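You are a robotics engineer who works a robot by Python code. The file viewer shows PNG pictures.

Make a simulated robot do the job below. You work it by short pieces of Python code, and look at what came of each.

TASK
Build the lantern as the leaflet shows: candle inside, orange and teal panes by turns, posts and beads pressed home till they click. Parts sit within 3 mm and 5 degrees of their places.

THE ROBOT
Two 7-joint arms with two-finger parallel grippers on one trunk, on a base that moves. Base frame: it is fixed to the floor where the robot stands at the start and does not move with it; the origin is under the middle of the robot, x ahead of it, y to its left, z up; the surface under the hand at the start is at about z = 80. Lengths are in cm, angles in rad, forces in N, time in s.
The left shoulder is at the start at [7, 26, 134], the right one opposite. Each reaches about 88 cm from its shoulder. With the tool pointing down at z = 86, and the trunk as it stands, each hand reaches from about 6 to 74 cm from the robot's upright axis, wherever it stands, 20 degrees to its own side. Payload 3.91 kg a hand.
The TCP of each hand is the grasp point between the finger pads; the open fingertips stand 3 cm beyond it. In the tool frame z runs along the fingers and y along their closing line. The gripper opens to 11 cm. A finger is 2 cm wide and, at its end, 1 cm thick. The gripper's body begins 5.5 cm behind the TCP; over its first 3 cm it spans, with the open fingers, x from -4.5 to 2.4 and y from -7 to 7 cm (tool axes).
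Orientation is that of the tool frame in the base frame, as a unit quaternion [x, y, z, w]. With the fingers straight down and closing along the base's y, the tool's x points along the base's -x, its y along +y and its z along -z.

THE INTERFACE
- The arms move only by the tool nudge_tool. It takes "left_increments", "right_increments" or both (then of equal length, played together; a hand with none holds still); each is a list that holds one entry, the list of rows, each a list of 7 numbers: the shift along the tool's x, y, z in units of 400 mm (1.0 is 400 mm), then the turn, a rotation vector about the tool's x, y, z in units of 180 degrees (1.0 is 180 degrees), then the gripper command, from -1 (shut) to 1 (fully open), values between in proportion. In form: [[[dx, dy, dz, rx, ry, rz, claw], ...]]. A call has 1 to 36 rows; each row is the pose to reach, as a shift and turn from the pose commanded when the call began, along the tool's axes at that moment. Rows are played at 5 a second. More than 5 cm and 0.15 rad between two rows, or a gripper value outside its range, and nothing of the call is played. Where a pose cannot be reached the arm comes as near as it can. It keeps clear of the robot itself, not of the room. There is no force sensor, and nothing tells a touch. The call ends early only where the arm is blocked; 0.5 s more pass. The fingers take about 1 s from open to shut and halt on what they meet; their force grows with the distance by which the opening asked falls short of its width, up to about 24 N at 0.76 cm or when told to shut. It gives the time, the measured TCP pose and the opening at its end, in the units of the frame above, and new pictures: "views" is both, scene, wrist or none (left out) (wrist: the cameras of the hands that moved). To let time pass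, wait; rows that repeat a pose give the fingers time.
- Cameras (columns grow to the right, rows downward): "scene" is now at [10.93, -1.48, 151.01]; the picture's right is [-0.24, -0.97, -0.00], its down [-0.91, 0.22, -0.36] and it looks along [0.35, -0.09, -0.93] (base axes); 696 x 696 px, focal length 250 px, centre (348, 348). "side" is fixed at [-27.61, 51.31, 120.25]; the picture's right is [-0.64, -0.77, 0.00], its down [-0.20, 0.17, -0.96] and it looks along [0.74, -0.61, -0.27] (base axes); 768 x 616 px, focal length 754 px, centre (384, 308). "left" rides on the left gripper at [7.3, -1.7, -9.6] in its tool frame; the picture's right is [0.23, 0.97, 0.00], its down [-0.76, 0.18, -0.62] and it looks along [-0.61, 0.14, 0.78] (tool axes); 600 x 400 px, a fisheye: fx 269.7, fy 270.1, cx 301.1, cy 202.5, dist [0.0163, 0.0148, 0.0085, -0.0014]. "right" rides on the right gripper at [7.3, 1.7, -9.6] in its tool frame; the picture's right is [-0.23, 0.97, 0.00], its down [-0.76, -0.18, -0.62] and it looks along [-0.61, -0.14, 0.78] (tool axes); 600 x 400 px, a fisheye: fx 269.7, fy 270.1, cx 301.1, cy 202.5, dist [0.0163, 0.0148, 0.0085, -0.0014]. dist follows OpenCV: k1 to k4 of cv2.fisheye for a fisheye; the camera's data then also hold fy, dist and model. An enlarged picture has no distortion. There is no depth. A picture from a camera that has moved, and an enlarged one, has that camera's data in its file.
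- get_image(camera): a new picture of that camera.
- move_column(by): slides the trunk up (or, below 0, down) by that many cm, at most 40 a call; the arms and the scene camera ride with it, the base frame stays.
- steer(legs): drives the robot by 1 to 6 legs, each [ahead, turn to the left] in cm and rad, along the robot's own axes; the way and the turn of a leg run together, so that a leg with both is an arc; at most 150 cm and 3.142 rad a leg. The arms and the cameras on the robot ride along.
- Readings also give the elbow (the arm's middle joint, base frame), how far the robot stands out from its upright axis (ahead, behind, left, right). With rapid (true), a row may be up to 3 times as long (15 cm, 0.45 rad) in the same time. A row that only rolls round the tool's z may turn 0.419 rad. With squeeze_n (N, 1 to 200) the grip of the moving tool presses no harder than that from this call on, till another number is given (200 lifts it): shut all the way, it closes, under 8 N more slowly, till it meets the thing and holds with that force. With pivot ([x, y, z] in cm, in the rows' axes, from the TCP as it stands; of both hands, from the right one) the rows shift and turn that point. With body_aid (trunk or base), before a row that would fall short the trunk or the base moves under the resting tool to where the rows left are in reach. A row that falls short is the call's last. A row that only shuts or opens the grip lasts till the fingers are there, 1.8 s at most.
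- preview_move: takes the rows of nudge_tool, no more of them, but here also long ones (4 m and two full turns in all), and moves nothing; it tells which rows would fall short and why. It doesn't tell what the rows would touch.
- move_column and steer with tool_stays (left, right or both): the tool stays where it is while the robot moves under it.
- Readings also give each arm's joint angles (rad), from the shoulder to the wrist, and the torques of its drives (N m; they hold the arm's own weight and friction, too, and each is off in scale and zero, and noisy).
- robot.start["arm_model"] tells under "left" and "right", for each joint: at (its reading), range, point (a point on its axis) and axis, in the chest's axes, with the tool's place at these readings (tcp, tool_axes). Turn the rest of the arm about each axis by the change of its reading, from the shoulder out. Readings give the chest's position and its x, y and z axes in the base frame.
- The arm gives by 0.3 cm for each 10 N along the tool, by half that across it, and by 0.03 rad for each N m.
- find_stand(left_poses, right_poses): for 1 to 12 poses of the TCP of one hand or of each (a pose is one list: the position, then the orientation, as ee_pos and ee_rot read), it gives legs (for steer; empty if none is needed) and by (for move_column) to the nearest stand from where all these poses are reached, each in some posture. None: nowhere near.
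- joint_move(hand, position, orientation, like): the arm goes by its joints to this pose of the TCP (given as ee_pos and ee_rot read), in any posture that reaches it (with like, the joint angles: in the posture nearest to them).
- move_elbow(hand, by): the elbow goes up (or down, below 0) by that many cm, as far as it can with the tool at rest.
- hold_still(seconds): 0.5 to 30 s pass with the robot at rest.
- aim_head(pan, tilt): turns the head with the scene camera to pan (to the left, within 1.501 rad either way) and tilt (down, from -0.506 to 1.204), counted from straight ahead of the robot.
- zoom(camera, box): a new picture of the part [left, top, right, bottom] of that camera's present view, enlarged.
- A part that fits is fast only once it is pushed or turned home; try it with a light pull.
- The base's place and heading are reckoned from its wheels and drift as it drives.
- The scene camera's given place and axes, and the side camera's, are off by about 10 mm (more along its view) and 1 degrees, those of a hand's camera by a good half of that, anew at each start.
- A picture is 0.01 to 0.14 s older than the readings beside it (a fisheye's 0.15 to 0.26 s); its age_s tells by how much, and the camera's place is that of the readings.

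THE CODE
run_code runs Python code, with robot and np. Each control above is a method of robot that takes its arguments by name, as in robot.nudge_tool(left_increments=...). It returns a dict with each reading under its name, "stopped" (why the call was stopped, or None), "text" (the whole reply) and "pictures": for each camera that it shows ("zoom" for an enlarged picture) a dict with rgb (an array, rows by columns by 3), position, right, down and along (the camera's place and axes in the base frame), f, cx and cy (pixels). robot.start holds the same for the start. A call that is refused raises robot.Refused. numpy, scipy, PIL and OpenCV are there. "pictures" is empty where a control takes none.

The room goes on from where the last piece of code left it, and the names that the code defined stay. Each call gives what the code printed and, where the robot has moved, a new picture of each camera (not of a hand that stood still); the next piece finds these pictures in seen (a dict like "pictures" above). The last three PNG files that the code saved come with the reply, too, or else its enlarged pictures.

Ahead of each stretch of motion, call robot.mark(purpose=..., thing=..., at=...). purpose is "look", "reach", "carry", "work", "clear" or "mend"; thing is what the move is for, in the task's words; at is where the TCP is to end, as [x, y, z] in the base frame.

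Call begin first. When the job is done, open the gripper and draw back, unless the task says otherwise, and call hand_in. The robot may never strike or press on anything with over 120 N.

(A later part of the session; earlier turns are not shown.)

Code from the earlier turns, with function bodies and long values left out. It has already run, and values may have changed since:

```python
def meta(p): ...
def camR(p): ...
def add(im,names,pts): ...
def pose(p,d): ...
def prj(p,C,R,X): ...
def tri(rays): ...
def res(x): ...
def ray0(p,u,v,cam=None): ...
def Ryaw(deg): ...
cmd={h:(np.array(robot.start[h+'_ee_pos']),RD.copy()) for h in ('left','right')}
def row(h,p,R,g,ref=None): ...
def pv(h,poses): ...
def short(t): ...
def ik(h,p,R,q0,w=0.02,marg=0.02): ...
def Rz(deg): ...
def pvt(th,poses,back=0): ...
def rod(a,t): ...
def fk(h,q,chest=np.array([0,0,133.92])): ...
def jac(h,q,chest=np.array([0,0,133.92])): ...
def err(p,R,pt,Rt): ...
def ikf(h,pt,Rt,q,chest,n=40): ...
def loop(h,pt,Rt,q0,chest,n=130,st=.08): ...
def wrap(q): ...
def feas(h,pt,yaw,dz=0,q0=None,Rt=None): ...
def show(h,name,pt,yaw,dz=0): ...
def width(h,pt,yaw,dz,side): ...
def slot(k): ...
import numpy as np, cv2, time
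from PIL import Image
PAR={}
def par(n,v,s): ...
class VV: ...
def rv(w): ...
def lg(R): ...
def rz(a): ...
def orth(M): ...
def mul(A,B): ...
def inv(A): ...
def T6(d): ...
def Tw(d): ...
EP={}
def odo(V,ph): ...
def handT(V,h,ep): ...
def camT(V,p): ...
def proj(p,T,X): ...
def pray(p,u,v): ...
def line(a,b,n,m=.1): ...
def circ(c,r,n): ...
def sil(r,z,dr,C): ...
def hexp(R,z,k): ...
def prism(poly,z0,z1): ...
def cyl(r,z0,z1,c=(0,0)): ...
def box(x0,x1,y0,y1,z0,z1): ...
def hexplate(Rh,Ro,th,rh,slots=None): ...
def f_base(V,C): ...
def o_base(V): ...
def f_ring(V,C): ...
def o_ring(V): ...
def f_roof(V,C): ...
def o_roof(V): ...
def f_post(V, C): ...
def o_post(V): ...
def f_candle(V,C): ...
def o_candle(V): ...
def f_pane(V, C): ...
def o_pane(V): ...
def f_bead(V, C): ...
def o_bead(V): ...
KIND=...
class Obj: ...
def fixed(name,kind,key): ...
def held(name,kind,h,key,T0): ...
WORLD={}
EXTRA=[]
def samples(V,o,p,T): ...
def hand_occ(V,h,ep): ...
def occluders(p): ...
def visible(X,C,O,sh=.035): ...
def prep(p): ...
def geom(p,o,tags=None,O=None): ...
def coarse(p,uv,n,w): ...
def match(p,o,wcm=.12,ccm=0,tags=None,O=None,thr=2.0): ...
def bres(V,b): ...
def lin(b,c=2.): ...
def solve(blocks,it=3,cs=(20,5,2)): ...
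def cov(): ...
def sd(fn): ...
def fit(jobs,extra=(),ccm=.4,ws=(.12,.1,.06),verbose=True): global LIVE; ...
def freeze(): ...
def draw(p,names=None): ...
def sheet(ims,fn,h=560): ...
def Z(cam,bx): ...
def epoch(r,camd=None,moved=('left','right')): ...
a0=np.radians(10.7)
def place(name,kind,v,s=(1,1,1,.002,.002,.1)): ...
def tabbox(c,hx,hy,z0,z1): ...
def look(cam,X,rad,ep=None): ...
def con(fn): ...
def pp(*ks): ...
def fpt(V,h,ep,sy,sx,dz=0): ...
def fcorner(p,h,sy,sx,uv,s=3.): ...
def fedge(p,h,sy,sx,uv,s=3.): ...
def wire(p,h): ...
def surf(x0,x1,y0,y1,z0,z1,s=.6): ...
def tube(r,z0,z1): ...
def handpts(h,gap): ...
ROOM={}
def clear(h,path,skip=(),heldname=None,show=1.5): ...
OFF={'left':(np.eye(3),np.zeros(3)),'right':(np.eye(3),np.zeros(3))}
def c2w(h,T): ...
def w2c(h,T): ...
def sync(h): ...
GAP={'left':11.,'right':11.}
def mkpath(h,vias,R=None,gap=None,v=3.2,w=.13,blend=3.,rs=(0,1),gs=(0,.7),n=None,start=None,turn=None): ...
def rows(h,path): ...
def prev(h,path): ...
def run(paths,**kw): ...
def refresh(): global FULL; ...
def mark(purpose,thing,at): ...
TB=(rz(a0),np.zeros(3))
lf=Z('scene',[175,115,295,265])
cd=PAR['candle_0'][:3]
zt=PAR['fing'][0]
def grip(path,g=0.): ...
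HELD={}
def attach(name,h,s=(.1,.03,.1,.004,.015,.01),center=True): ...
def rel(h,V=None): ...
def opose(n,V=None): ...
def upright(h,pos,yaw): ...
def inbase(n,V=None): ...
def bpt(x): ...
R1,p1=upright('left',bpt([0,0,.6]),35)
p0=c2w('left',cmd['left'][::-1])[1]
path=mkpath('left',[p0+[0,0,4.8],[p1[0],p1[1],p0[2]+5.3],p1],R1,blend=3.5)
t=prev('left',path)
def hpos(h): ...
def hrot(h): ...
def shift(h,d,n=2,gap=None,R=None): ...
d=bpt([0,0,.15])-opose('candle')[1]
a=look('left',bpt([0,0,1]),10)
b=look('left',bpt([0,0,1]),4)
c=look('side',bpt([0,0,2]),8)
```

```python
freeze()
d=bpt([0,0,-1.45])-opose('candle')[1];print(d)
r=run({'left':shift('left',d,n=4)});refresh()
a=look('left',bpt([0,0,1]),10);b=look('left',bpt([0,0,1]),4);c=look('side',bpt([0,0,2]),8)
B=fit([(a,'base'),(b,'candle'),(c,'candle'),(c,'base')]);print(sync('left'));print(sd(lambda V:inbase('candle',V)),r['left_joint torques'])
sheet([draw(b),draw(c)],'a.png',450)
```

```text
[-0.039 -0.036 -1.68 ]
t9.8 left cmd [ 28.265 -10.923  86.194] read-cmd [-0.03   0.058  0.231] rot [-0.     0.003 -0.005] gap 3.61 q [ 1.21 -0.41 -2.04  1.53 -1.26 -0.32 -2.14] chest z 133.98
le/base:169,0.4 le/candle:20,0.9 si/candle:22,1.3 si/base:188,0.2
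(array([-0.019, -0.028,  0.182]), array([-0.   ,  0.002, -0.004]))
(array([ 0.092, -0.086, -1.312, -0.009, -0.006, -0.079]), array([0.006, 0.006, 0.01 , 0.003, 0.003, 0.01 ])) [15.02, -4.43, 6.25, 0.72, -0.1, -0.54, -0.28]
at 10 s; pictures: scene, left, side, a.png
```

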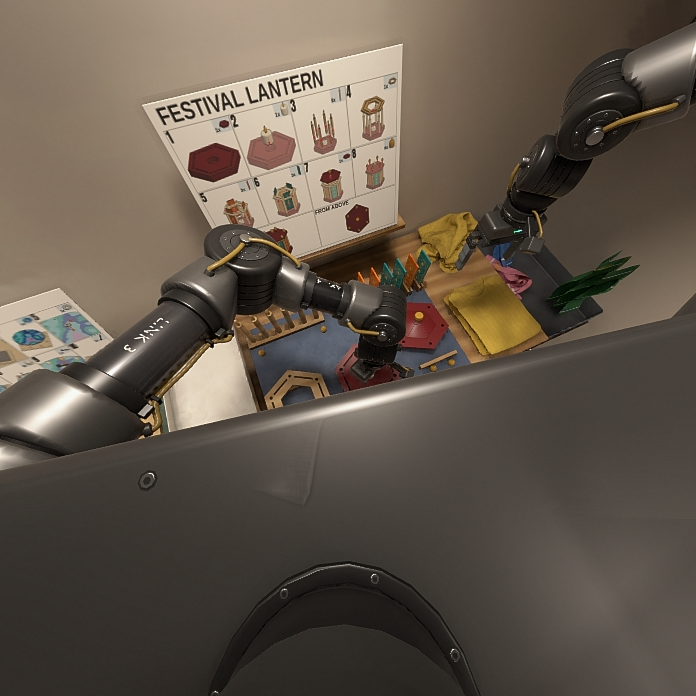

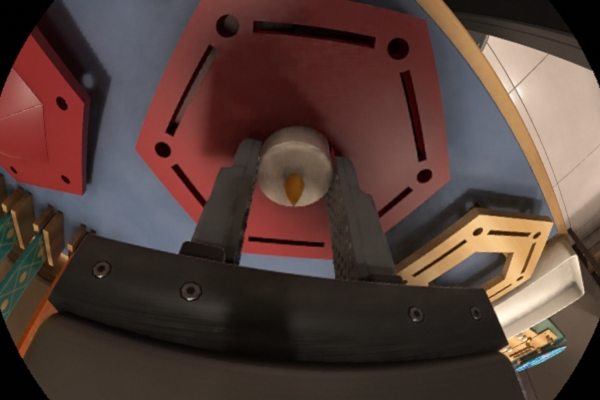

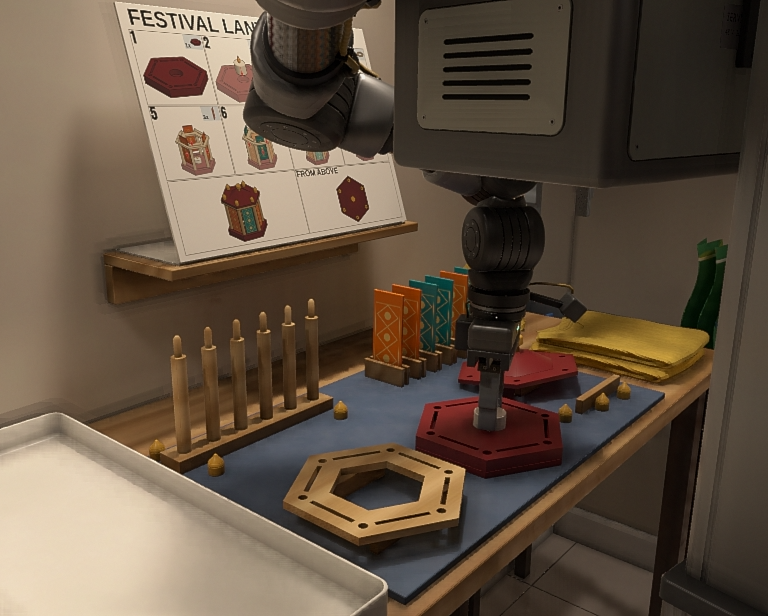

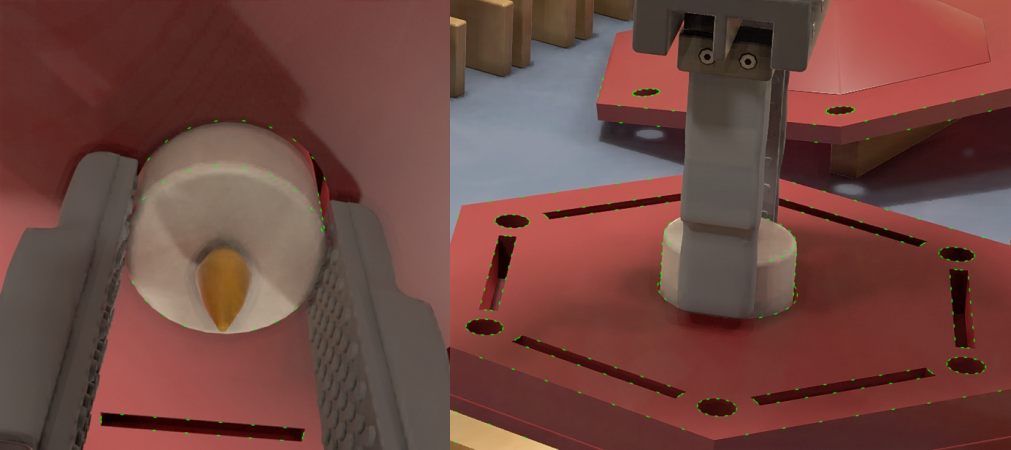

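```python
freeze()
def detach(h,v=None,s=(.1,.1,.1,.01,.01,.01)):
    n=HELD.pop(h);R,t=opose(n)
    if v is None:
        yaw=np.arctan2(R[1,0],R[0,0]);w=lg(R@rz(-yaw));v=np.r_[t,w[:2],yaw]
    return place(n,WORLD[n].kind,v,s)
def opened(h,g): return [(cmd[h][0].copy(),cmd[h][1].copy(),g)]
def after(path): return path[-1]
detach('left',np.r_[bpt([.08,-.08,-1.4]),0,0,0],(.1,.1,.2,.005,.005,.001))
u=np.array([np.cos(a0),np.sin(a0),0]);up=np.array([0,0,1.])
def postgrasp(n): return opose(n)[1]+[0,0,10.]
g=postgrasp('P1');p0=hpos('left');o=opened('left',5.2)
path=mkpath('left',[p0+[0,0,8],g-7*u+[0,-2,1.2],g-2.6*u],Ryaw(15),2.9,start=o[-1],blend=5,gs=(.35,.8))
print(len(path),clear('left',path));t=prev('left',o+path+mkpath('left',[g,g+[0,0,2.5]],start=path[-1]));print(t,clear('left',mkpath('left',[g,g+[0,0,2.5]],start=path[-1]),skip=['P1']))
if t.startswith('every'):
    mark('clear','candle',p0+[0,0,6]);run({'left':o})
    mark('reach','post',g);r=run({'left':path});refresh()
    a=look('left',g+[0,-2,-5],8);d=look('left',[28,8,84],8);c=look('side',bpt([0,0,1]),8);s_=look('scene',bpt([0,0,1]),9)
    B=fit([(a,'P1'),(a,'P2'),(a,'P3'),(a,'B2'),(d,'ring'),(c,'candle'),(c,'base'),(s_,'candle'),(s_,'base')]);print(sync('left'));print(sd(lambda V:inbase('candle',V)))
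    sheet([draw(a),draw(c)],'a.png',500)
```

```text
16 {'candle': 0.76, 'base': 0.87, 'P2': 0.89, 'P1': 1.25}
every row is in reach {'P2': 0.24, 'shelf': 0.97}
t10.7 left cmd [ 28.265 -10.923  86.194] read-cmd [ 0.063  0.028 -0.083] rot [-0.     0.003 -0.005] gap 5.2 q [ 1.21 -0.41 -2.04  1.52 -1.25 -0.32 -2.14] chest z 133.94
t14.3 left cmd [42.748 19.388 92.773] read-cmd [ 0.061 -0.019 -0.071] rot [-0.005  0.003 -0.003] gap 2.92 q [ 1.56  0.43 -2.14  1.97 -1.03 -0.23 -2.97] chest z 133.89
Traceback (most recent call last):
  File "code27", line 19, in <module>
    a=look('left',g+[0,-2,-5],8);d=look('left',[28,8,84],8);c=look('side',bpt([0,0,1]),8);s_=look('scene',bpt([0,0,1]),9)
                                   ~~~~^^^^^^^^^^^^^^^^^^^^
  File "code17", line 42, in look
    return Z(cam,[max(0,c[0]-hw),max(0,c[1]-hh),min(W,c[0]+hw),min(H,c[1]+hh)])
  File "code16", line 216, in Z
    p=dict(robot.zoom(camera=cam,box=[float(b) for b in bx])['pictures']['zoom']);p['cam']=cam;p['R']=camR(p);p['position']=np.array(p['position']);p['ep']=max(EP) if EP else 0;return p
           ~~~~~~~~~~^^^^^^^^^^^^^^^^^^^^^^^^^^^^^^^^^^^^^^^
Refused: -52.098312331368774 is not a number from 0 to 400
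at 14 s; pictures: scene, left, side, 196_zoom.png
```

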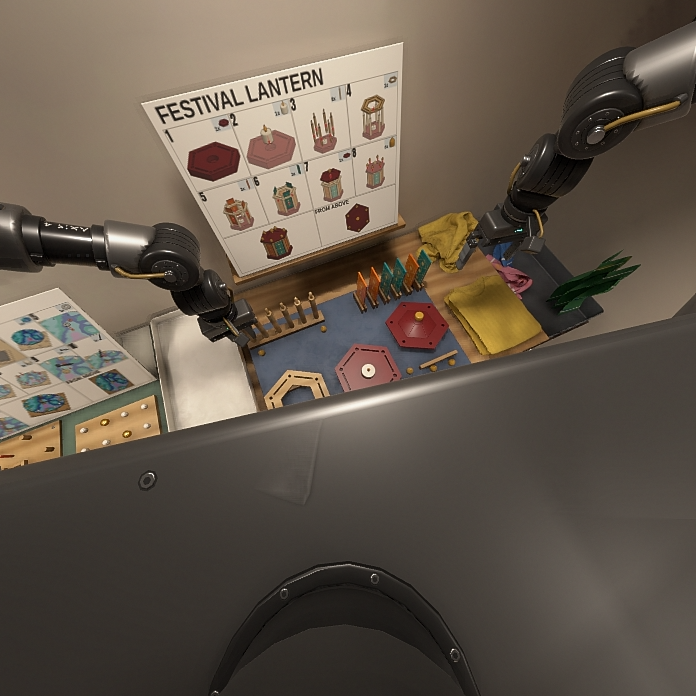

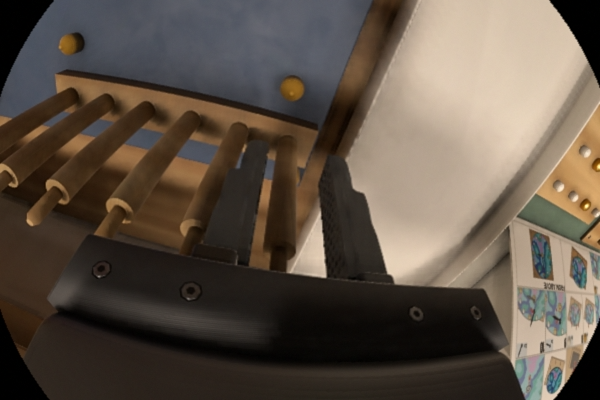

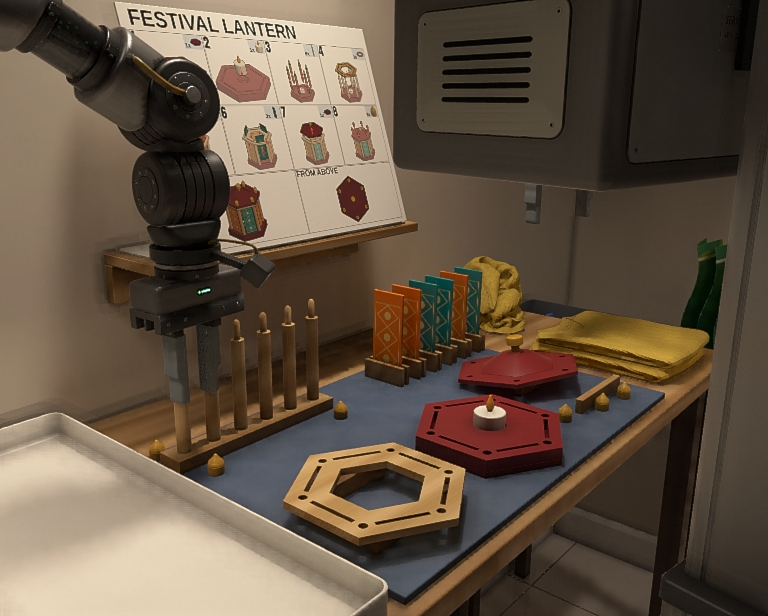

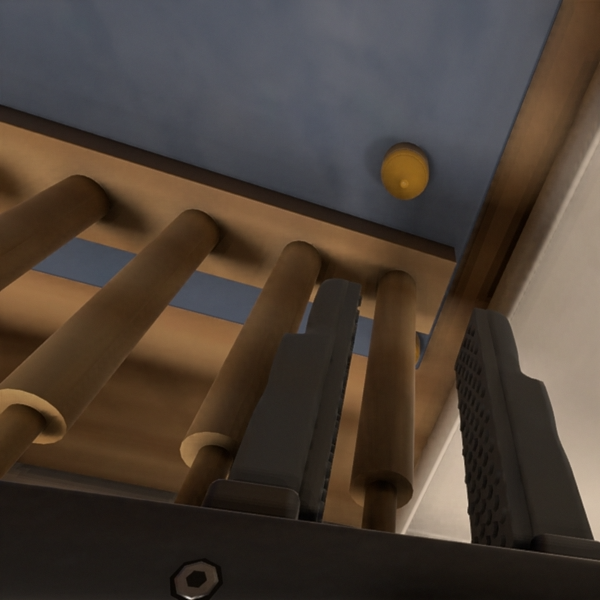

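```python
_look=look
def look(cam,X,rad):
    try: return _look(cam,X,rad)
    except robot.Refused: return None
_fit=fit
def fit(jobs,*a,**k): return _fit([j for j in jobs if j[0] is not None],*a,**k)
_draw=draw
def draw(p,names=None): return np.zeros((50,5,3),np.uint8) if p is None else _draw(p,names)
c=look('side',bpt([0,0,1]),8);s_=look('scene',bpt([0,0,1]),9);b=look('left',[46,5,87],8)
B=fit([(a,'P1'),(a,'P2'),(a,'P3'),(a,'P4'),(a,'B2'),(b,'P5'),(b,'P6'),(b,'B3'),(c,'candle'),(c,'base'),(s_,'candle'),(s_,'base')]);print(sync('left'));print(sd(lambda V:inbase('candle',V)))
print('post in tool',mul(inv(handT(VV(),'left',max(EP))),opose('P1'))[1]);pp('left','fing','mat')
sheet([draw(a),draw(c)],'a.png',500)
```

```text
le/P1:32,0.5 le/P2:22,0.6 le/P3:33,0.6 le/P4:12,0.8 le/B2:35,0.4 le/P5:48,0.8 le/P6:26,0.5 le/B3:31,0.4 si/candle:30,1.4 si/base:209,0.2 sc/candle:32,0.6 sc/base:168,0.2
(array([ 0.078, -0.062, -0.166]), array([-0.004, -0.   ,  0.001]))
(array([ 0.102, -0.093, -1.431, -0.002,  0.004, -0.186]), array([0.015, 0.019, 0.02 , 0.004, 0.004, 0.001]))
post in tool [-2.497 -0.103  9.636]
left [ 0.241  0.164  0.067 -0.011  0.005  0.004] +- [0.02  0.053 0.063 0.001 0.001 0.001]
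fing [2.485 0.975 0.103] +- [0.083 0.014 0.016]
mat [81.36] +- [0.08]
at 14 s; pictures: a.png
```

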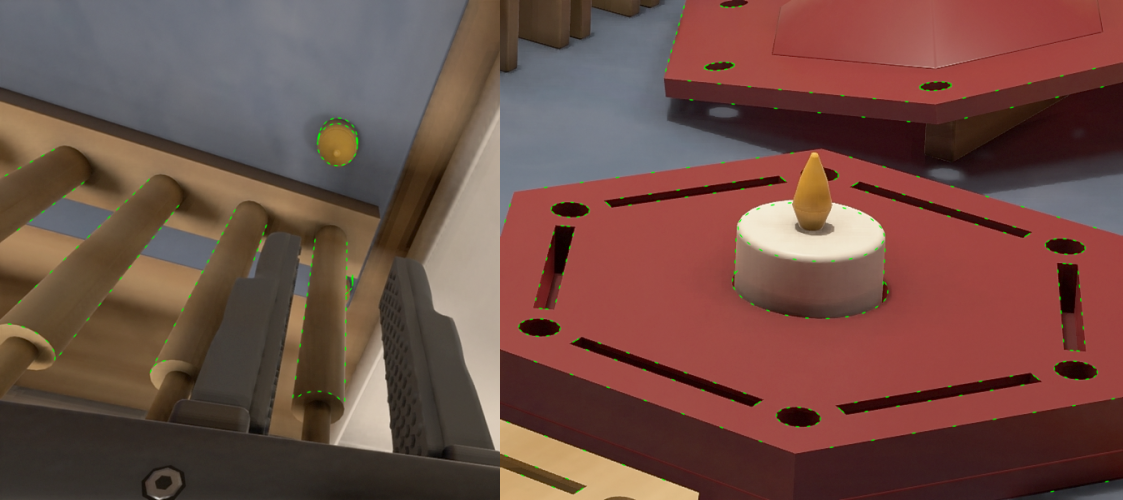

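```python
freeze()
def postgrasp(n): return opose(n)[1]+[0,0,10.2]
g=postgrasp('P1');path=mkpath('left',[g],None,None,v=1.5);print(len(path),clear('left',path))
r=run({'left':grip(path)})
print(attach('P1','left'))
a=look('left',g+[0,-2,-5],8);b=look('left',[46,5,87],8);c=look('side',g+[0,0,-4],9)
B=fit([(a,'P1'),(a,'P2'),(a,'P3'),(a,'P4'),(a,'B2'),(b,'P5'),(b,'P6'),(b,'B3'),(c,'P1'),(c,'P2')]);print(sync('left'),rel('left'),opose('P1'),r['left_joint torques'])
sheet([draw(a),draw(c)],'a.png',500)
```

```text
4 {'P2': 0.12, 'P1': 0.62, 'shelf': 0.94}
t16.0 left cmd [45.201 19.916 93.34 ] read-cmd [0.144 0.07  0.086] rot [-0.003  0.003 -0.004] gap 1.52 q [ 1.63  0.4  -2.24  1.9  -0.94 -0.14 -3.02] chest z 134.0
(array([[-0.966, -0.259,  0.002],
       [-0.259,  0.966, -0.   ],
       [-0.002, -0.001, -1.   ]]), array([ 0.075,  0.   , 10.452]))
le/P1:31,0.4 le/P2:49,0.3 le/P3:44,0.4 le/P4:14,0.5 le/B2:35,0.3 le/P5:48,0.6 le/P6:24,0.9 le/B3:31,0.4 si/P1:30,0.6 si/P2:46,0.7
(array([0.103, 0.048, 0.056]), array([-0.003,  0.002, -0.004])) (array([[-0.966, -0.259,  0.   ],
       [-0.259,  0.966, -0.001],
       [ 0.   , -0.001, -1.   ]]), array([ 0.073,  0.017, 10.415])) (array([[ 1.   ,  0.   ,  0.001],
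       [-0.   ,  1.   ,  0.001],
       [-0.001, -0.001,  1.   ]]), array([45.225, 19.935, 82.981])) [21.03, -0.73, 6.23, 0.59, -0.03, -0.06, -0.15]
at 16 s; pictures: scene, left, side, a.png
```

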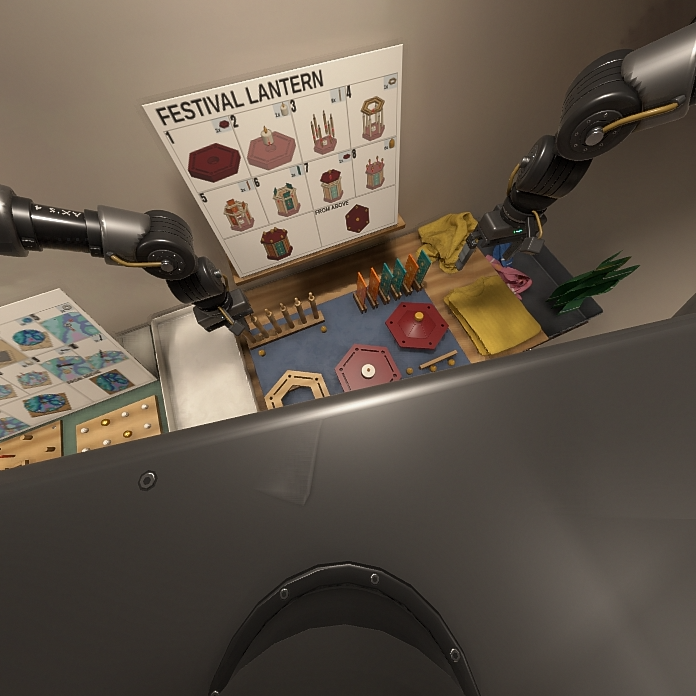

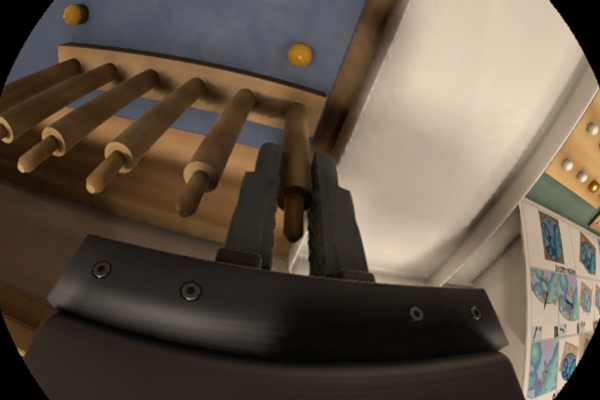

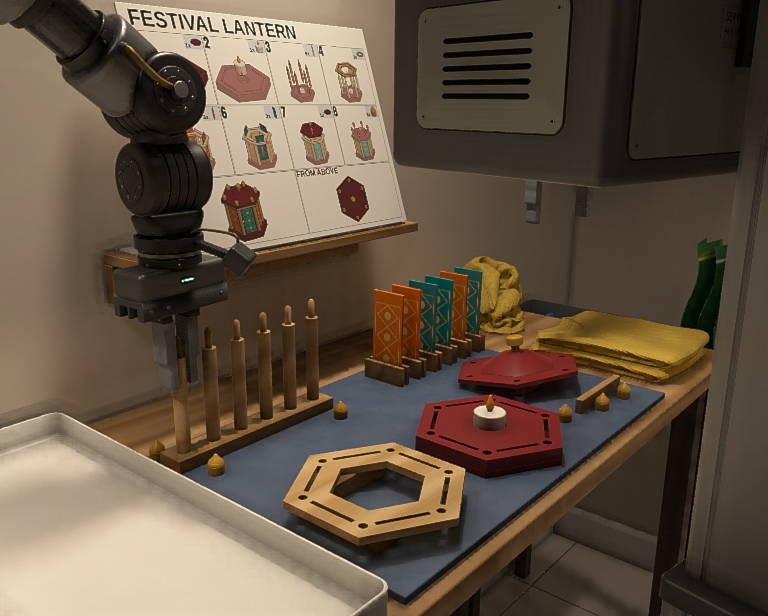

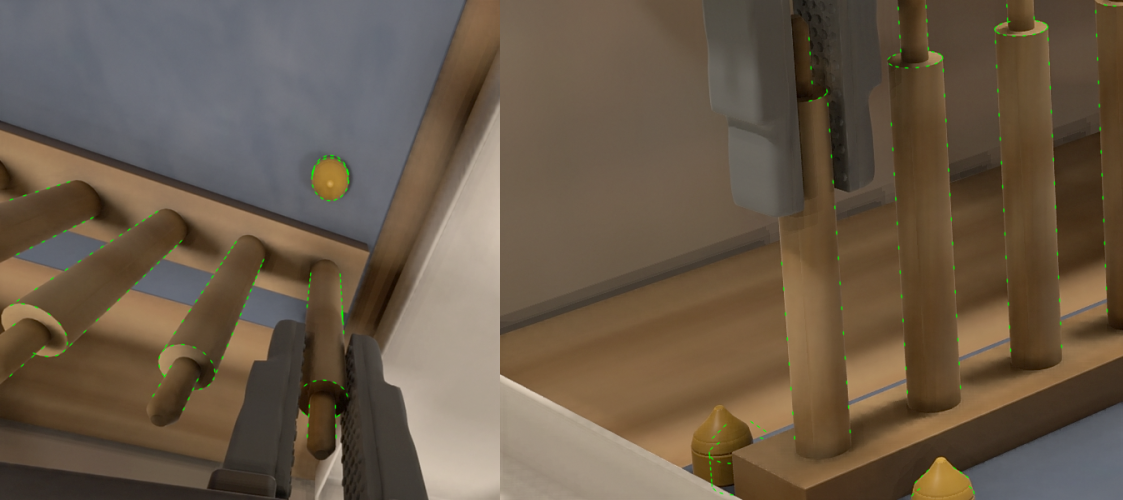

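```python
freeze()
def upd():
    pc=(PAR['P1_0'][:2]+PAR['P6_0'][:2])/2
    EXTRA[:]=[tabbox(pc,1.75,12,80,PAR['P1_0'][2]-.01)]+[tabbox(PAR['N%d_0'%i][:2],3.05,1.0,80,PAR['mat'][0]+2.6) for i in range(1,7)]
    ROOM['rack']=EXTRA[0];ROOM['mat']=(TB,box(10,70,-70,45,70,PAR['mat'][0]))
    for i in range(1,7): ROOM['prack.%d'%i]=EXTRA[i]
upd()
def hole(k,z=0): return bpt(hexp(7.6,z,k))
print([hole(k) for k in range(6)])
HI={'H1':0,'H2':1,'H3':2,'H4':3,'H5':4,'H0':5}
R1,p1=upright('left',hole(0,2.5),22);p0=hpos('left')
lift=mkpath('left',[p0+[0,0,2.2]],n=3)
path=mkpath('left',[p0+[0,0,4.4],p0-5*u+[0,-2,5.6],[p1[0],p1[1],p1[2]+3.5],p1],R1,blend=2.2,rs=(.15,.85),v=3.)
print(len(path),p1,clear('left',path[2:],heldname='P1'),[np.round(x[0]-p0,2) for x in path[:4]]);t=prev('left',path);print(t)
def postlook(h,n,k,show=True):
    refresh();a=look(h,bpt([0,0,0]),11);R,t=opose(n);b=look(h,t+[0,0,3],4.5);c=look('side',t+[0,0,4.5],8)
    B=fit([(a,'base'),(b,'base'),(b,n),(c,n),(c,'base')],ccm=.3);sync(h);v,e=sd(lambda V:inbase(n,V));print('off',v[:3]-hexp(7.6,0,k),'tilt',v[3:5],'sd',e[:5],'OFF',OFF[h][1],lg(OFF[h][0]))
    if show: sheet([draw(b),draw(c),c['rgb'][250:,200:568]],'a.png',500)
    return a,b,c
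if t.startswith('every'):
    mark('carry','post',p1-[0,0,2.5]);r=run({'left':path});a,b,c=postlook('left','P1',0)
```

```text
[array([35.636, -9.441, 83.534]), array([30.684, -3.676, 83.536]), array([23.215, -5.083, 83.534]), array([ 20.699, -12.254,  83.532]), array([ 25.652, -18.019,  83.531]), array([ 33.12 , -16.612,  83.532])]
16 [35.708 -9.416 96.449] {'*base': 1.2, 'P2': 1.23} [array([-0.1 , -0.05,  0.46]), array([-0.1 , -0.05,  1.98]), array([-0.86, -0.5 ,  4.24]), array([-3.29, -1.95,  5.12])]
every row is in reach
t19.6 left cmd [35.605 -9.463 96.393] read-cmd [ 0.045 -0.025  0.078] rot [-0.005  0.002 -0.002] gap 1.52 q [ 1.58 -0.34 -2.    1.66 -1.14 -0.04 -2.34] chest z 134.05
le/base:171,0.2 le/base:41,0.4 le/P1:28,0.5 si/P1:27,0.7 si/base:29,0.2
off [-0.039 -0.039  2.77 ] tilt [-0.001  0.001] sd [0.008 0.007 0.013 0.001 0.001] OFF [0.052 0.007 0.314] [-0.003  0.002 -0.002]
at 20 s; pictures: scene, left, side, a.png
```

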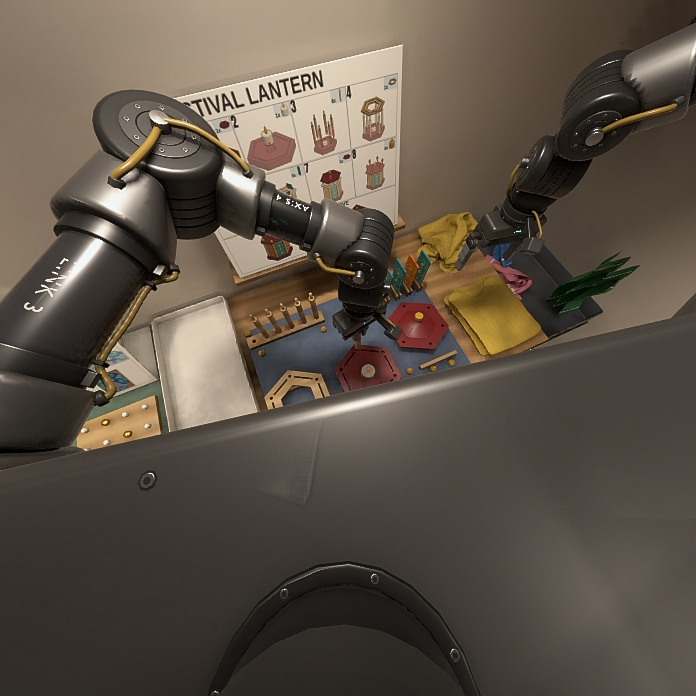

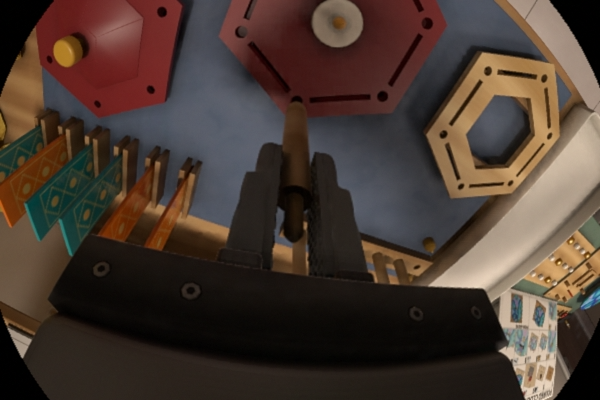

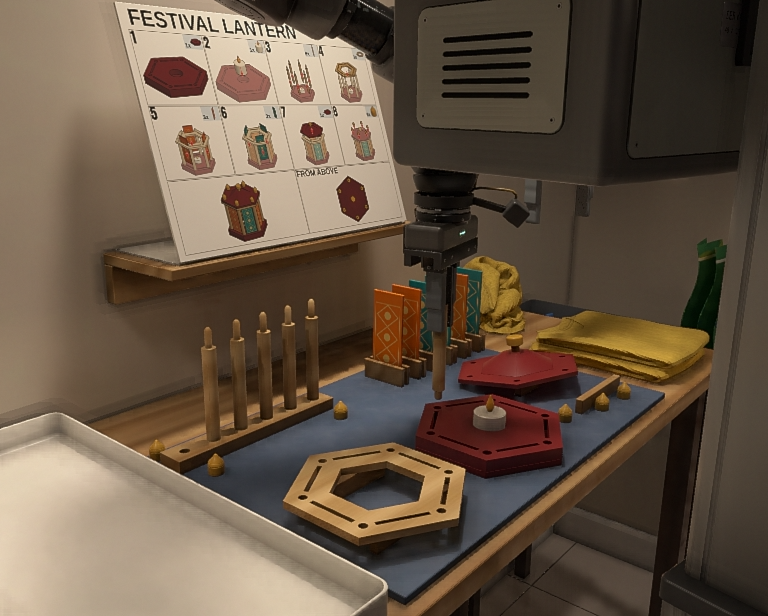

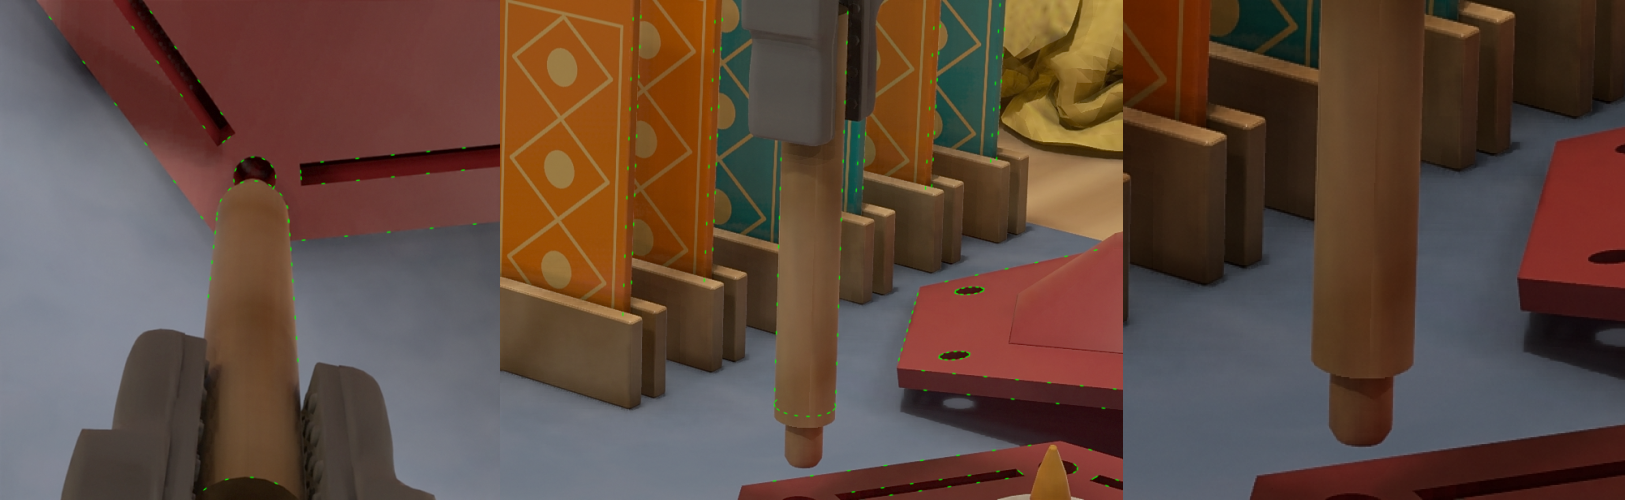

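```python
a2=look('left',bpt([0,0,0]),11);print(a['f'],a2['f'],a['cx'],a2['cx'],a['cy'],a2['cy'],a['age_s'],a2['age_s'],a['position'],a2['position'])
def shiftcheck(p,n,tags=None):
    b=match(p,WORLD[n],.2,.4,tags);r=bres(VV(),b)*b['sg'];A=b['n'];w=np.ones(len(r))
    for i in range(8): s_=np.linalg.lstsq(A*w[:,None],-r*w,rcond=None)[0];w=1/np.sqrt(1+(A@s_+r)**2)
    return s_,s_/b['sc'],np.median(np.abs(A@s_+r))
print(shiftcheck(a,'base'),shiftcheck(a2,'base'));print(shiftcheck(c,'base'),shiftcheck(c,'P1'),shiftcheck(c,'roof'))
print(EP[max(EP)]['left']);pp(EP[max(EP)]['left']['par'],WORLD['P1'].key)
print(robot.get_image(camera='left')['text'])
```

```text
454.5 461.5 199.8 202.0 584.2 589.0 0.232 0.232 [ 29.5  -13.8  106.06] [ 29.5  -13.8  106.06]
(array([0.057, 0.041]), array([0.002, 0.002]), np.float64(0.12572958510227922)) (array([0.048, 0.148]), array([0.002, 0.006]), np.float64(0.11914524278591009))
(array([ 0.04 , -0.028]), array([ 0.001, -0.001]), np.float64(0.10134266857351426)) (array([-0.289, 14.022]), array([-0.006,  0.293]), np.float64(0.3669724472095077)) (array([ 0.11 , -0.108]), array([ 0.003, -0.003]), np.float64(0.09337147852156255))
{'p_read': array([35.66, -9.46, 96.49]), 'R_read': array([[-0.926, -0.377,  0.001],
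       [-0.377,  0.926, -0.004],
       [ 0.001, -0.004, -1.   ]]), 'p_cam': array([35.639, -9.517, 96.452]), 'R_cam': array([[-0.927, -0.376,  0.001],
       [-0.376,  0.927, -0.004],
       [ 0.   , -0.004, -1.   ]]), 'p': array([35.65 , -9.488, 96.471]), 'R': array([[-0.927, -0.376,  0.001],
       [-0.376,  0.927, -0.004],
       [ 0.   , -0.004, -1.   ]]), 'gap': 1.52, 'par': 'l9', 'ph': 0, 'cmd': (array([35.605, -9.463, 96.393]), array([[-0.926, -0.378,  0.003],
       [-0.378,  0.926,  0.002],
       [-0.003,  0.001, -1.   ]]))}
l9 [0.007 0.033 0.236 0.002 0.001 0.001] +- [0.025 0.024 0.022 0.001 0.001 0.001]
g_P1_8 [-0.027 -0.001 -0.032 -0.     0.001  0.   ] +- [0.022 0.012 0.062 0.001 0.001 0.01 ]
taken
at 20 s; pictures: 213_zoom.png
```

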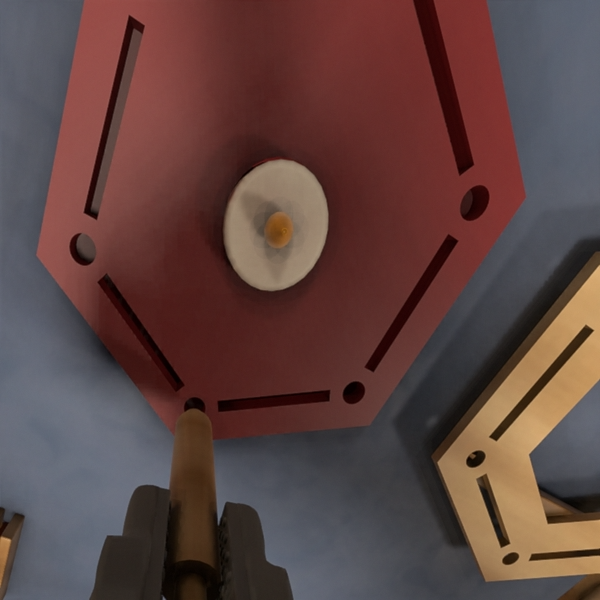

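```python
def handT(V,h,ep):
    e=EP[ep][h];d=V[e['par']];p=e['p']+d[:3]
    if 'lag' in e: p=p+e['lagdir']*V[e['lag']][0]
    return mul(odo(V,e['ph']),(rv(d[3:])@e['R'],p))
def addlag(k,h,path,s=None):
    EP.setdefault(-k-1,dict(EP[k]));P=[x[0] for x in path[-4:]];d=P[0]-P[-1];n=np.linalg.norm(d)
    if n<1e-3: return
    last=np.linalg.norm(P[-2]-P[-1])+.15*np.linalg.norm(P[max(-3,-len(P))]-P[-2])
    key='lag%s%d'%(h[0],k);par(key,0.,s or .4*last+.01);EP[-k-1][h]=dict(EP[k][h],lag=key,lagdir=d/n)
def Z(cam,bx):
    p=dict(robot.zoom(camera=cam,box=[float(b) for b in bx])['pictures']['zoom']);p['cam']=cam;p['R']=camR(p);p['position']=np.array(p['position']);k=max(EP)
    p['ep']=-k-1 if cam in('left','right') and -k-1 in EP else k;return p
_run=run
def run(paths,**kw):
    p0={h:(cmd[h][0].copy(),) for h in paths};r=_run(paths,**kw)
    for h in paths: addlag(max(EP),h,[p0[h]]+list(paths[h]))
    return r
_mkpath=mkpath
def mkpath(h,vias,*a,soft=True,**k):
    P=_mkpath(h,vias,*a,**k)
    if soft:   # soft landing: split the last step
        q=P[-2] if len(P)>1 else (k.get('start') or (cmd[h][0],cmd[h][1],GAP[h]));e=P[-1]
        P=P[:-1]+[(e[0]+.06*(q[0]-e[0]),rv(.06*lg(q[1]@e[1].T))@e[1],e[2]),e]
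    return P
addlag(max(EP),'left',path);PAR['lagl9'][0]=.28;PAR['l9'][2]-=.28
a,b,c=postlook('left','P1',0);pp('lagl9','l9')
```

```text
le/base:171,0.3 le/base:41,0.6 le/P1:28,0.6 si/P1:34,2.2 si/base:29,0.3
off [-0.03  -0.127  2.447] tilt [0.003 0.005] sd [0.009 0.008 0.013 0.001 0.001] OFF [ 0.08  -0.04   0.051] [-0.007  0.005 -0.001]
lagl9 [0.29] +- [0.017]
l9 [ 0.035 -0.015 -0.027 -0.002  0.004  0.001] +- [0.025 0.024 0.025 0.001 0.001 0.001]
at 20 s; pictures: a.png
```

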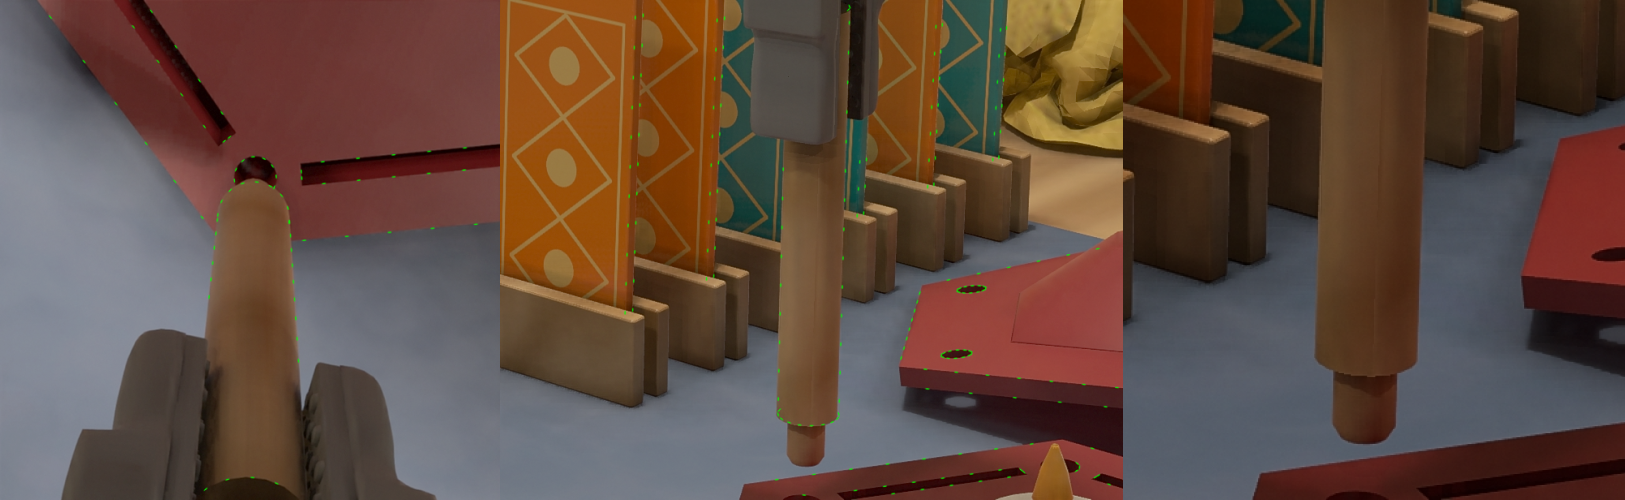

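```python
def handT(V,h,ep):
    e=EP[ep][h];d=V[e['par']];p=e['p']+d[:3]
    if 'lag' in e: p=p+e['lagM']@V[e['lag']]
    return mul(odo(V,e['ph']),(rv(d[3:])@e['R'],p))
def addlag(k,h,path,s=None):
    EP.setdefault(-k-1,dict(EP[k]));P=[x[0] for x in path[-3:]];d=P[0]-P[-1];n=np.linalg.norm(d)
    if n<1e-3: return
    last=np.linalg.norm(P[-2]-P[-1])+.1*np.linalg.norm(P[0]-P[-2]);s=s or .4*last+.005
    U=np.linalg.svd(d[:,None]/n)[0];U[:,0]=d/n
    key='lag%s%d'%(h[0],k);par(key,np.zeros(3),[s,.25*s,.25*s]);EP[-k-1][h]=dict(EP[k][h],lag=key,lagM=U)
par('dfoot',[.47,1.2],.1)
def f_post(V,C):
    r,L,rp,hp=V['dpost'];rf,hf=V['dfoot']
    return [('body',)+s for s in sil(r,np.linspace(.4,L-.4,14),0,C)]+[('peg',)+s for s in sil(rp,np.linspace(L+.3,L+hp-.6,4),0,C)]+[('sh',)+circ([0,0,L],r,16),('foot',)+circ([0,0,0],r,16)]+[('fpeg',)+s for s in sil(rf,np.linspace(-.85,-.35,3),0,C)]
KIND['post']=(f_post,o_post)
addlag(max(EP),'left',path[:-1]+[(path[-1][0]+[0,0,.6],),path[-1]][0:0]+[path[-1]],.3);k=max(EP);EP[-k-1]['left']['lagM']=np.array([[0,1,0],[0,0,1],[1.,0,0]]);PAR['lagl9'][0]=.28
a,b,c=postlook('left','P1',0,False);pp('lagl9','dfoot');freeze()
def toward(h,n,target,rows_=3,tilt=False):
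    d=np.array(target)-opose(n)[1];print('move',d);return shift(h,d,n=rows_)
r=run({'left':toward('left','P1',hole(0,1.4))});a,b,c=postlook('left','P1',0);pp('lagl10');print(r['left_joint torques'])
```

```text
le/base:171,0.3 le/base:41,0.5 le/P1:28,0.6 si/P1:41,0.5 si/base:31,0.3
off [-0.038 -0.037  2.459] tilt [-0.002  0.002] sd [0.026 0.037 0.019 0.001 0.001] OFF [0.039 0.017 0.029] [-0.004  0.001 -0.002]
lagl9 [ 0.338 -0.004 -0.001] +- [0.023 0.034 0.033]
dfoot [0.487 1.2  ] +- [0.005 0.1  ]
move [ 0.03   0.043 -1.059]
t20.6 left cmd [35.635 -9.42  95.334] read-cmd [0.061 0.016 0.045] rot [-0.006  0.001 -0.002] gap 1.52 q [ 1.56 -0.34 -2.02  1.65 -1.13 -0.05 -2.35] chest z 134.05
le/base:169,0.2 le/base:38,0.4 le/P1:28,0.5 si/P1:41,0.5 si/base:49,0.3
off [ 0.02  -0.077  1.394] tilt [-0.002  0.003] sd [0.007 0.007 0.01  0.001 0.001] OFF [ 0.07  -0.038  0.035] [-0.006  0.002 -0.001]
lagl10 [ 0.007 -0.008 -0.007] +- [0.013 0.006 0.005]
[17.41, -0.39, 7.18, -0.22, 0.08, -0.07, -0.17]
at 21 s; pictures: scene, left, side, a.png
```

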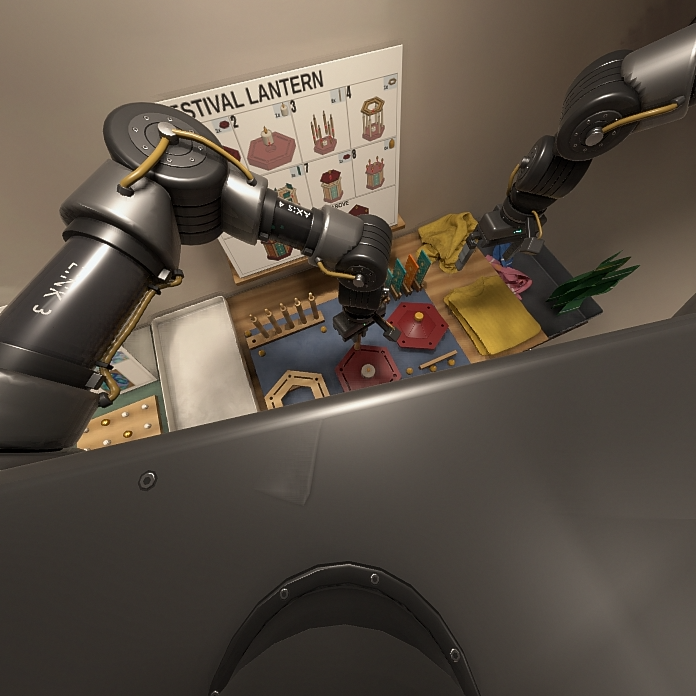

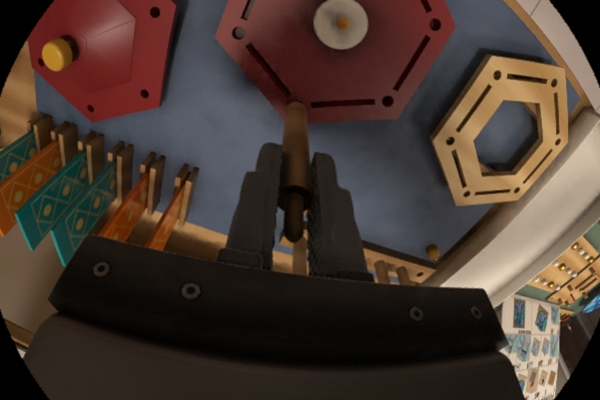

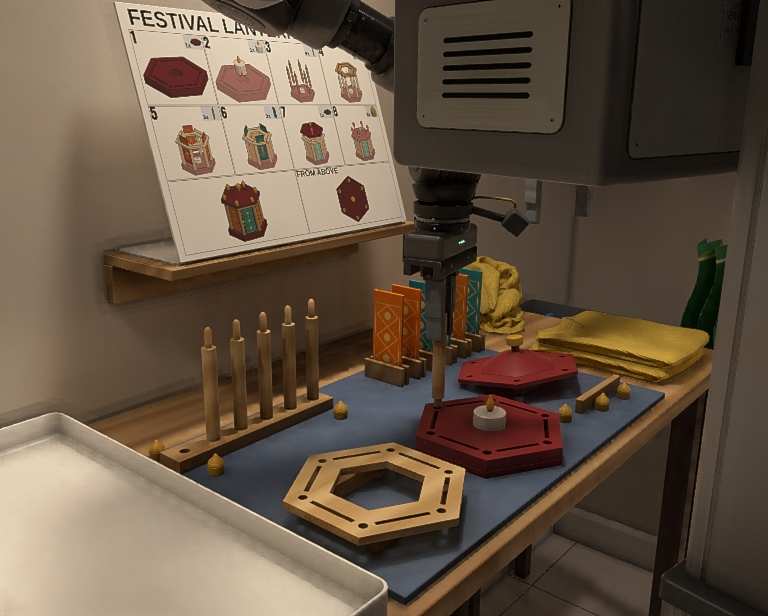

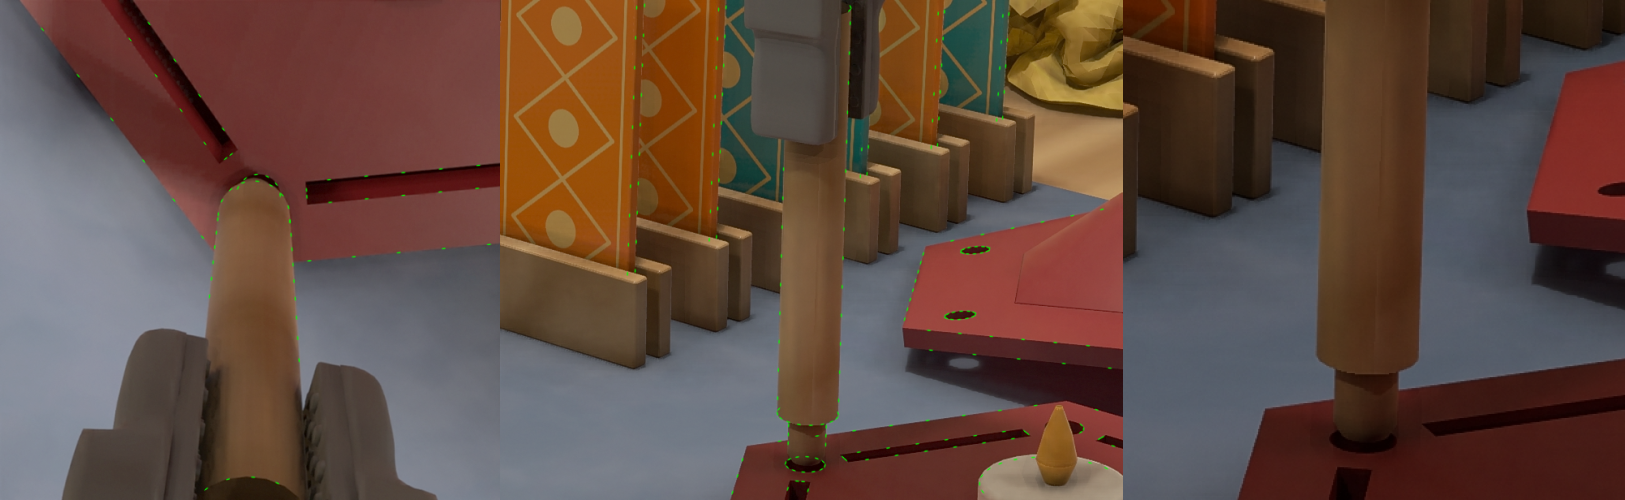

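```python
freeze()
def regrip(h,s=(.05,.03,.15,.004,.015,.01)): return attach(HELD[h],h,s,center=False)
def press_to(h,n,k,z,rows_=4):
    p0=hpos(h);d=hole(k,z)-opose(n)[1];print('move',d)
    return mkpath(h,[p0+[d[0],d[1],d[2]*.2],p0+d],n=rows_,blend=.2)
mark('work','post',hpos('left')-[0,0,1.9])
Tg=rel('left');r=run({'left':press_to('left','P1',0,-.05)});regrip('left')
a,b,c=postlook('left','P1',0);print(r['left_joint torques'],'slip',rel('left')[1]-Tg[1],shiftcheck(c,'base'))
```

```text
move [-0.033  0.072 -1.444]
t22.1 left cmd [35.602 -9.348 93.89 ] read-cmd [0.112 0.066 0.164] rot [ 0.    -0.    -0.001] gap 1.52 q [ 1.49 -0.32 -1.98  1.61 -1.19 -0.09 -2.39] chest z 133.82
le/base:162,0.2 le/base:33,0.4 le/P1:28,0.8 si/P1:35,0.5 si/base:45,1.9
off [0.031 0.021 0.003] tilt [ 0.001 -0.   ] sd [0.009 0.008 0.01  0.001 0.002] OFF [ 0.105 -0.043  0.119] [-0.001  0.001 -0.004]
[17.12, -1.41, 6.04, 0.32, -0.54, 0.11, -0.1] slip [ 0.022 -0.001  0.022] (array([-1.691,  0.009]), array([-0.036,  0.   ]), np.float64(0.2206818859190896))
at 22 s; pictures: scene, left, side, a.png
```

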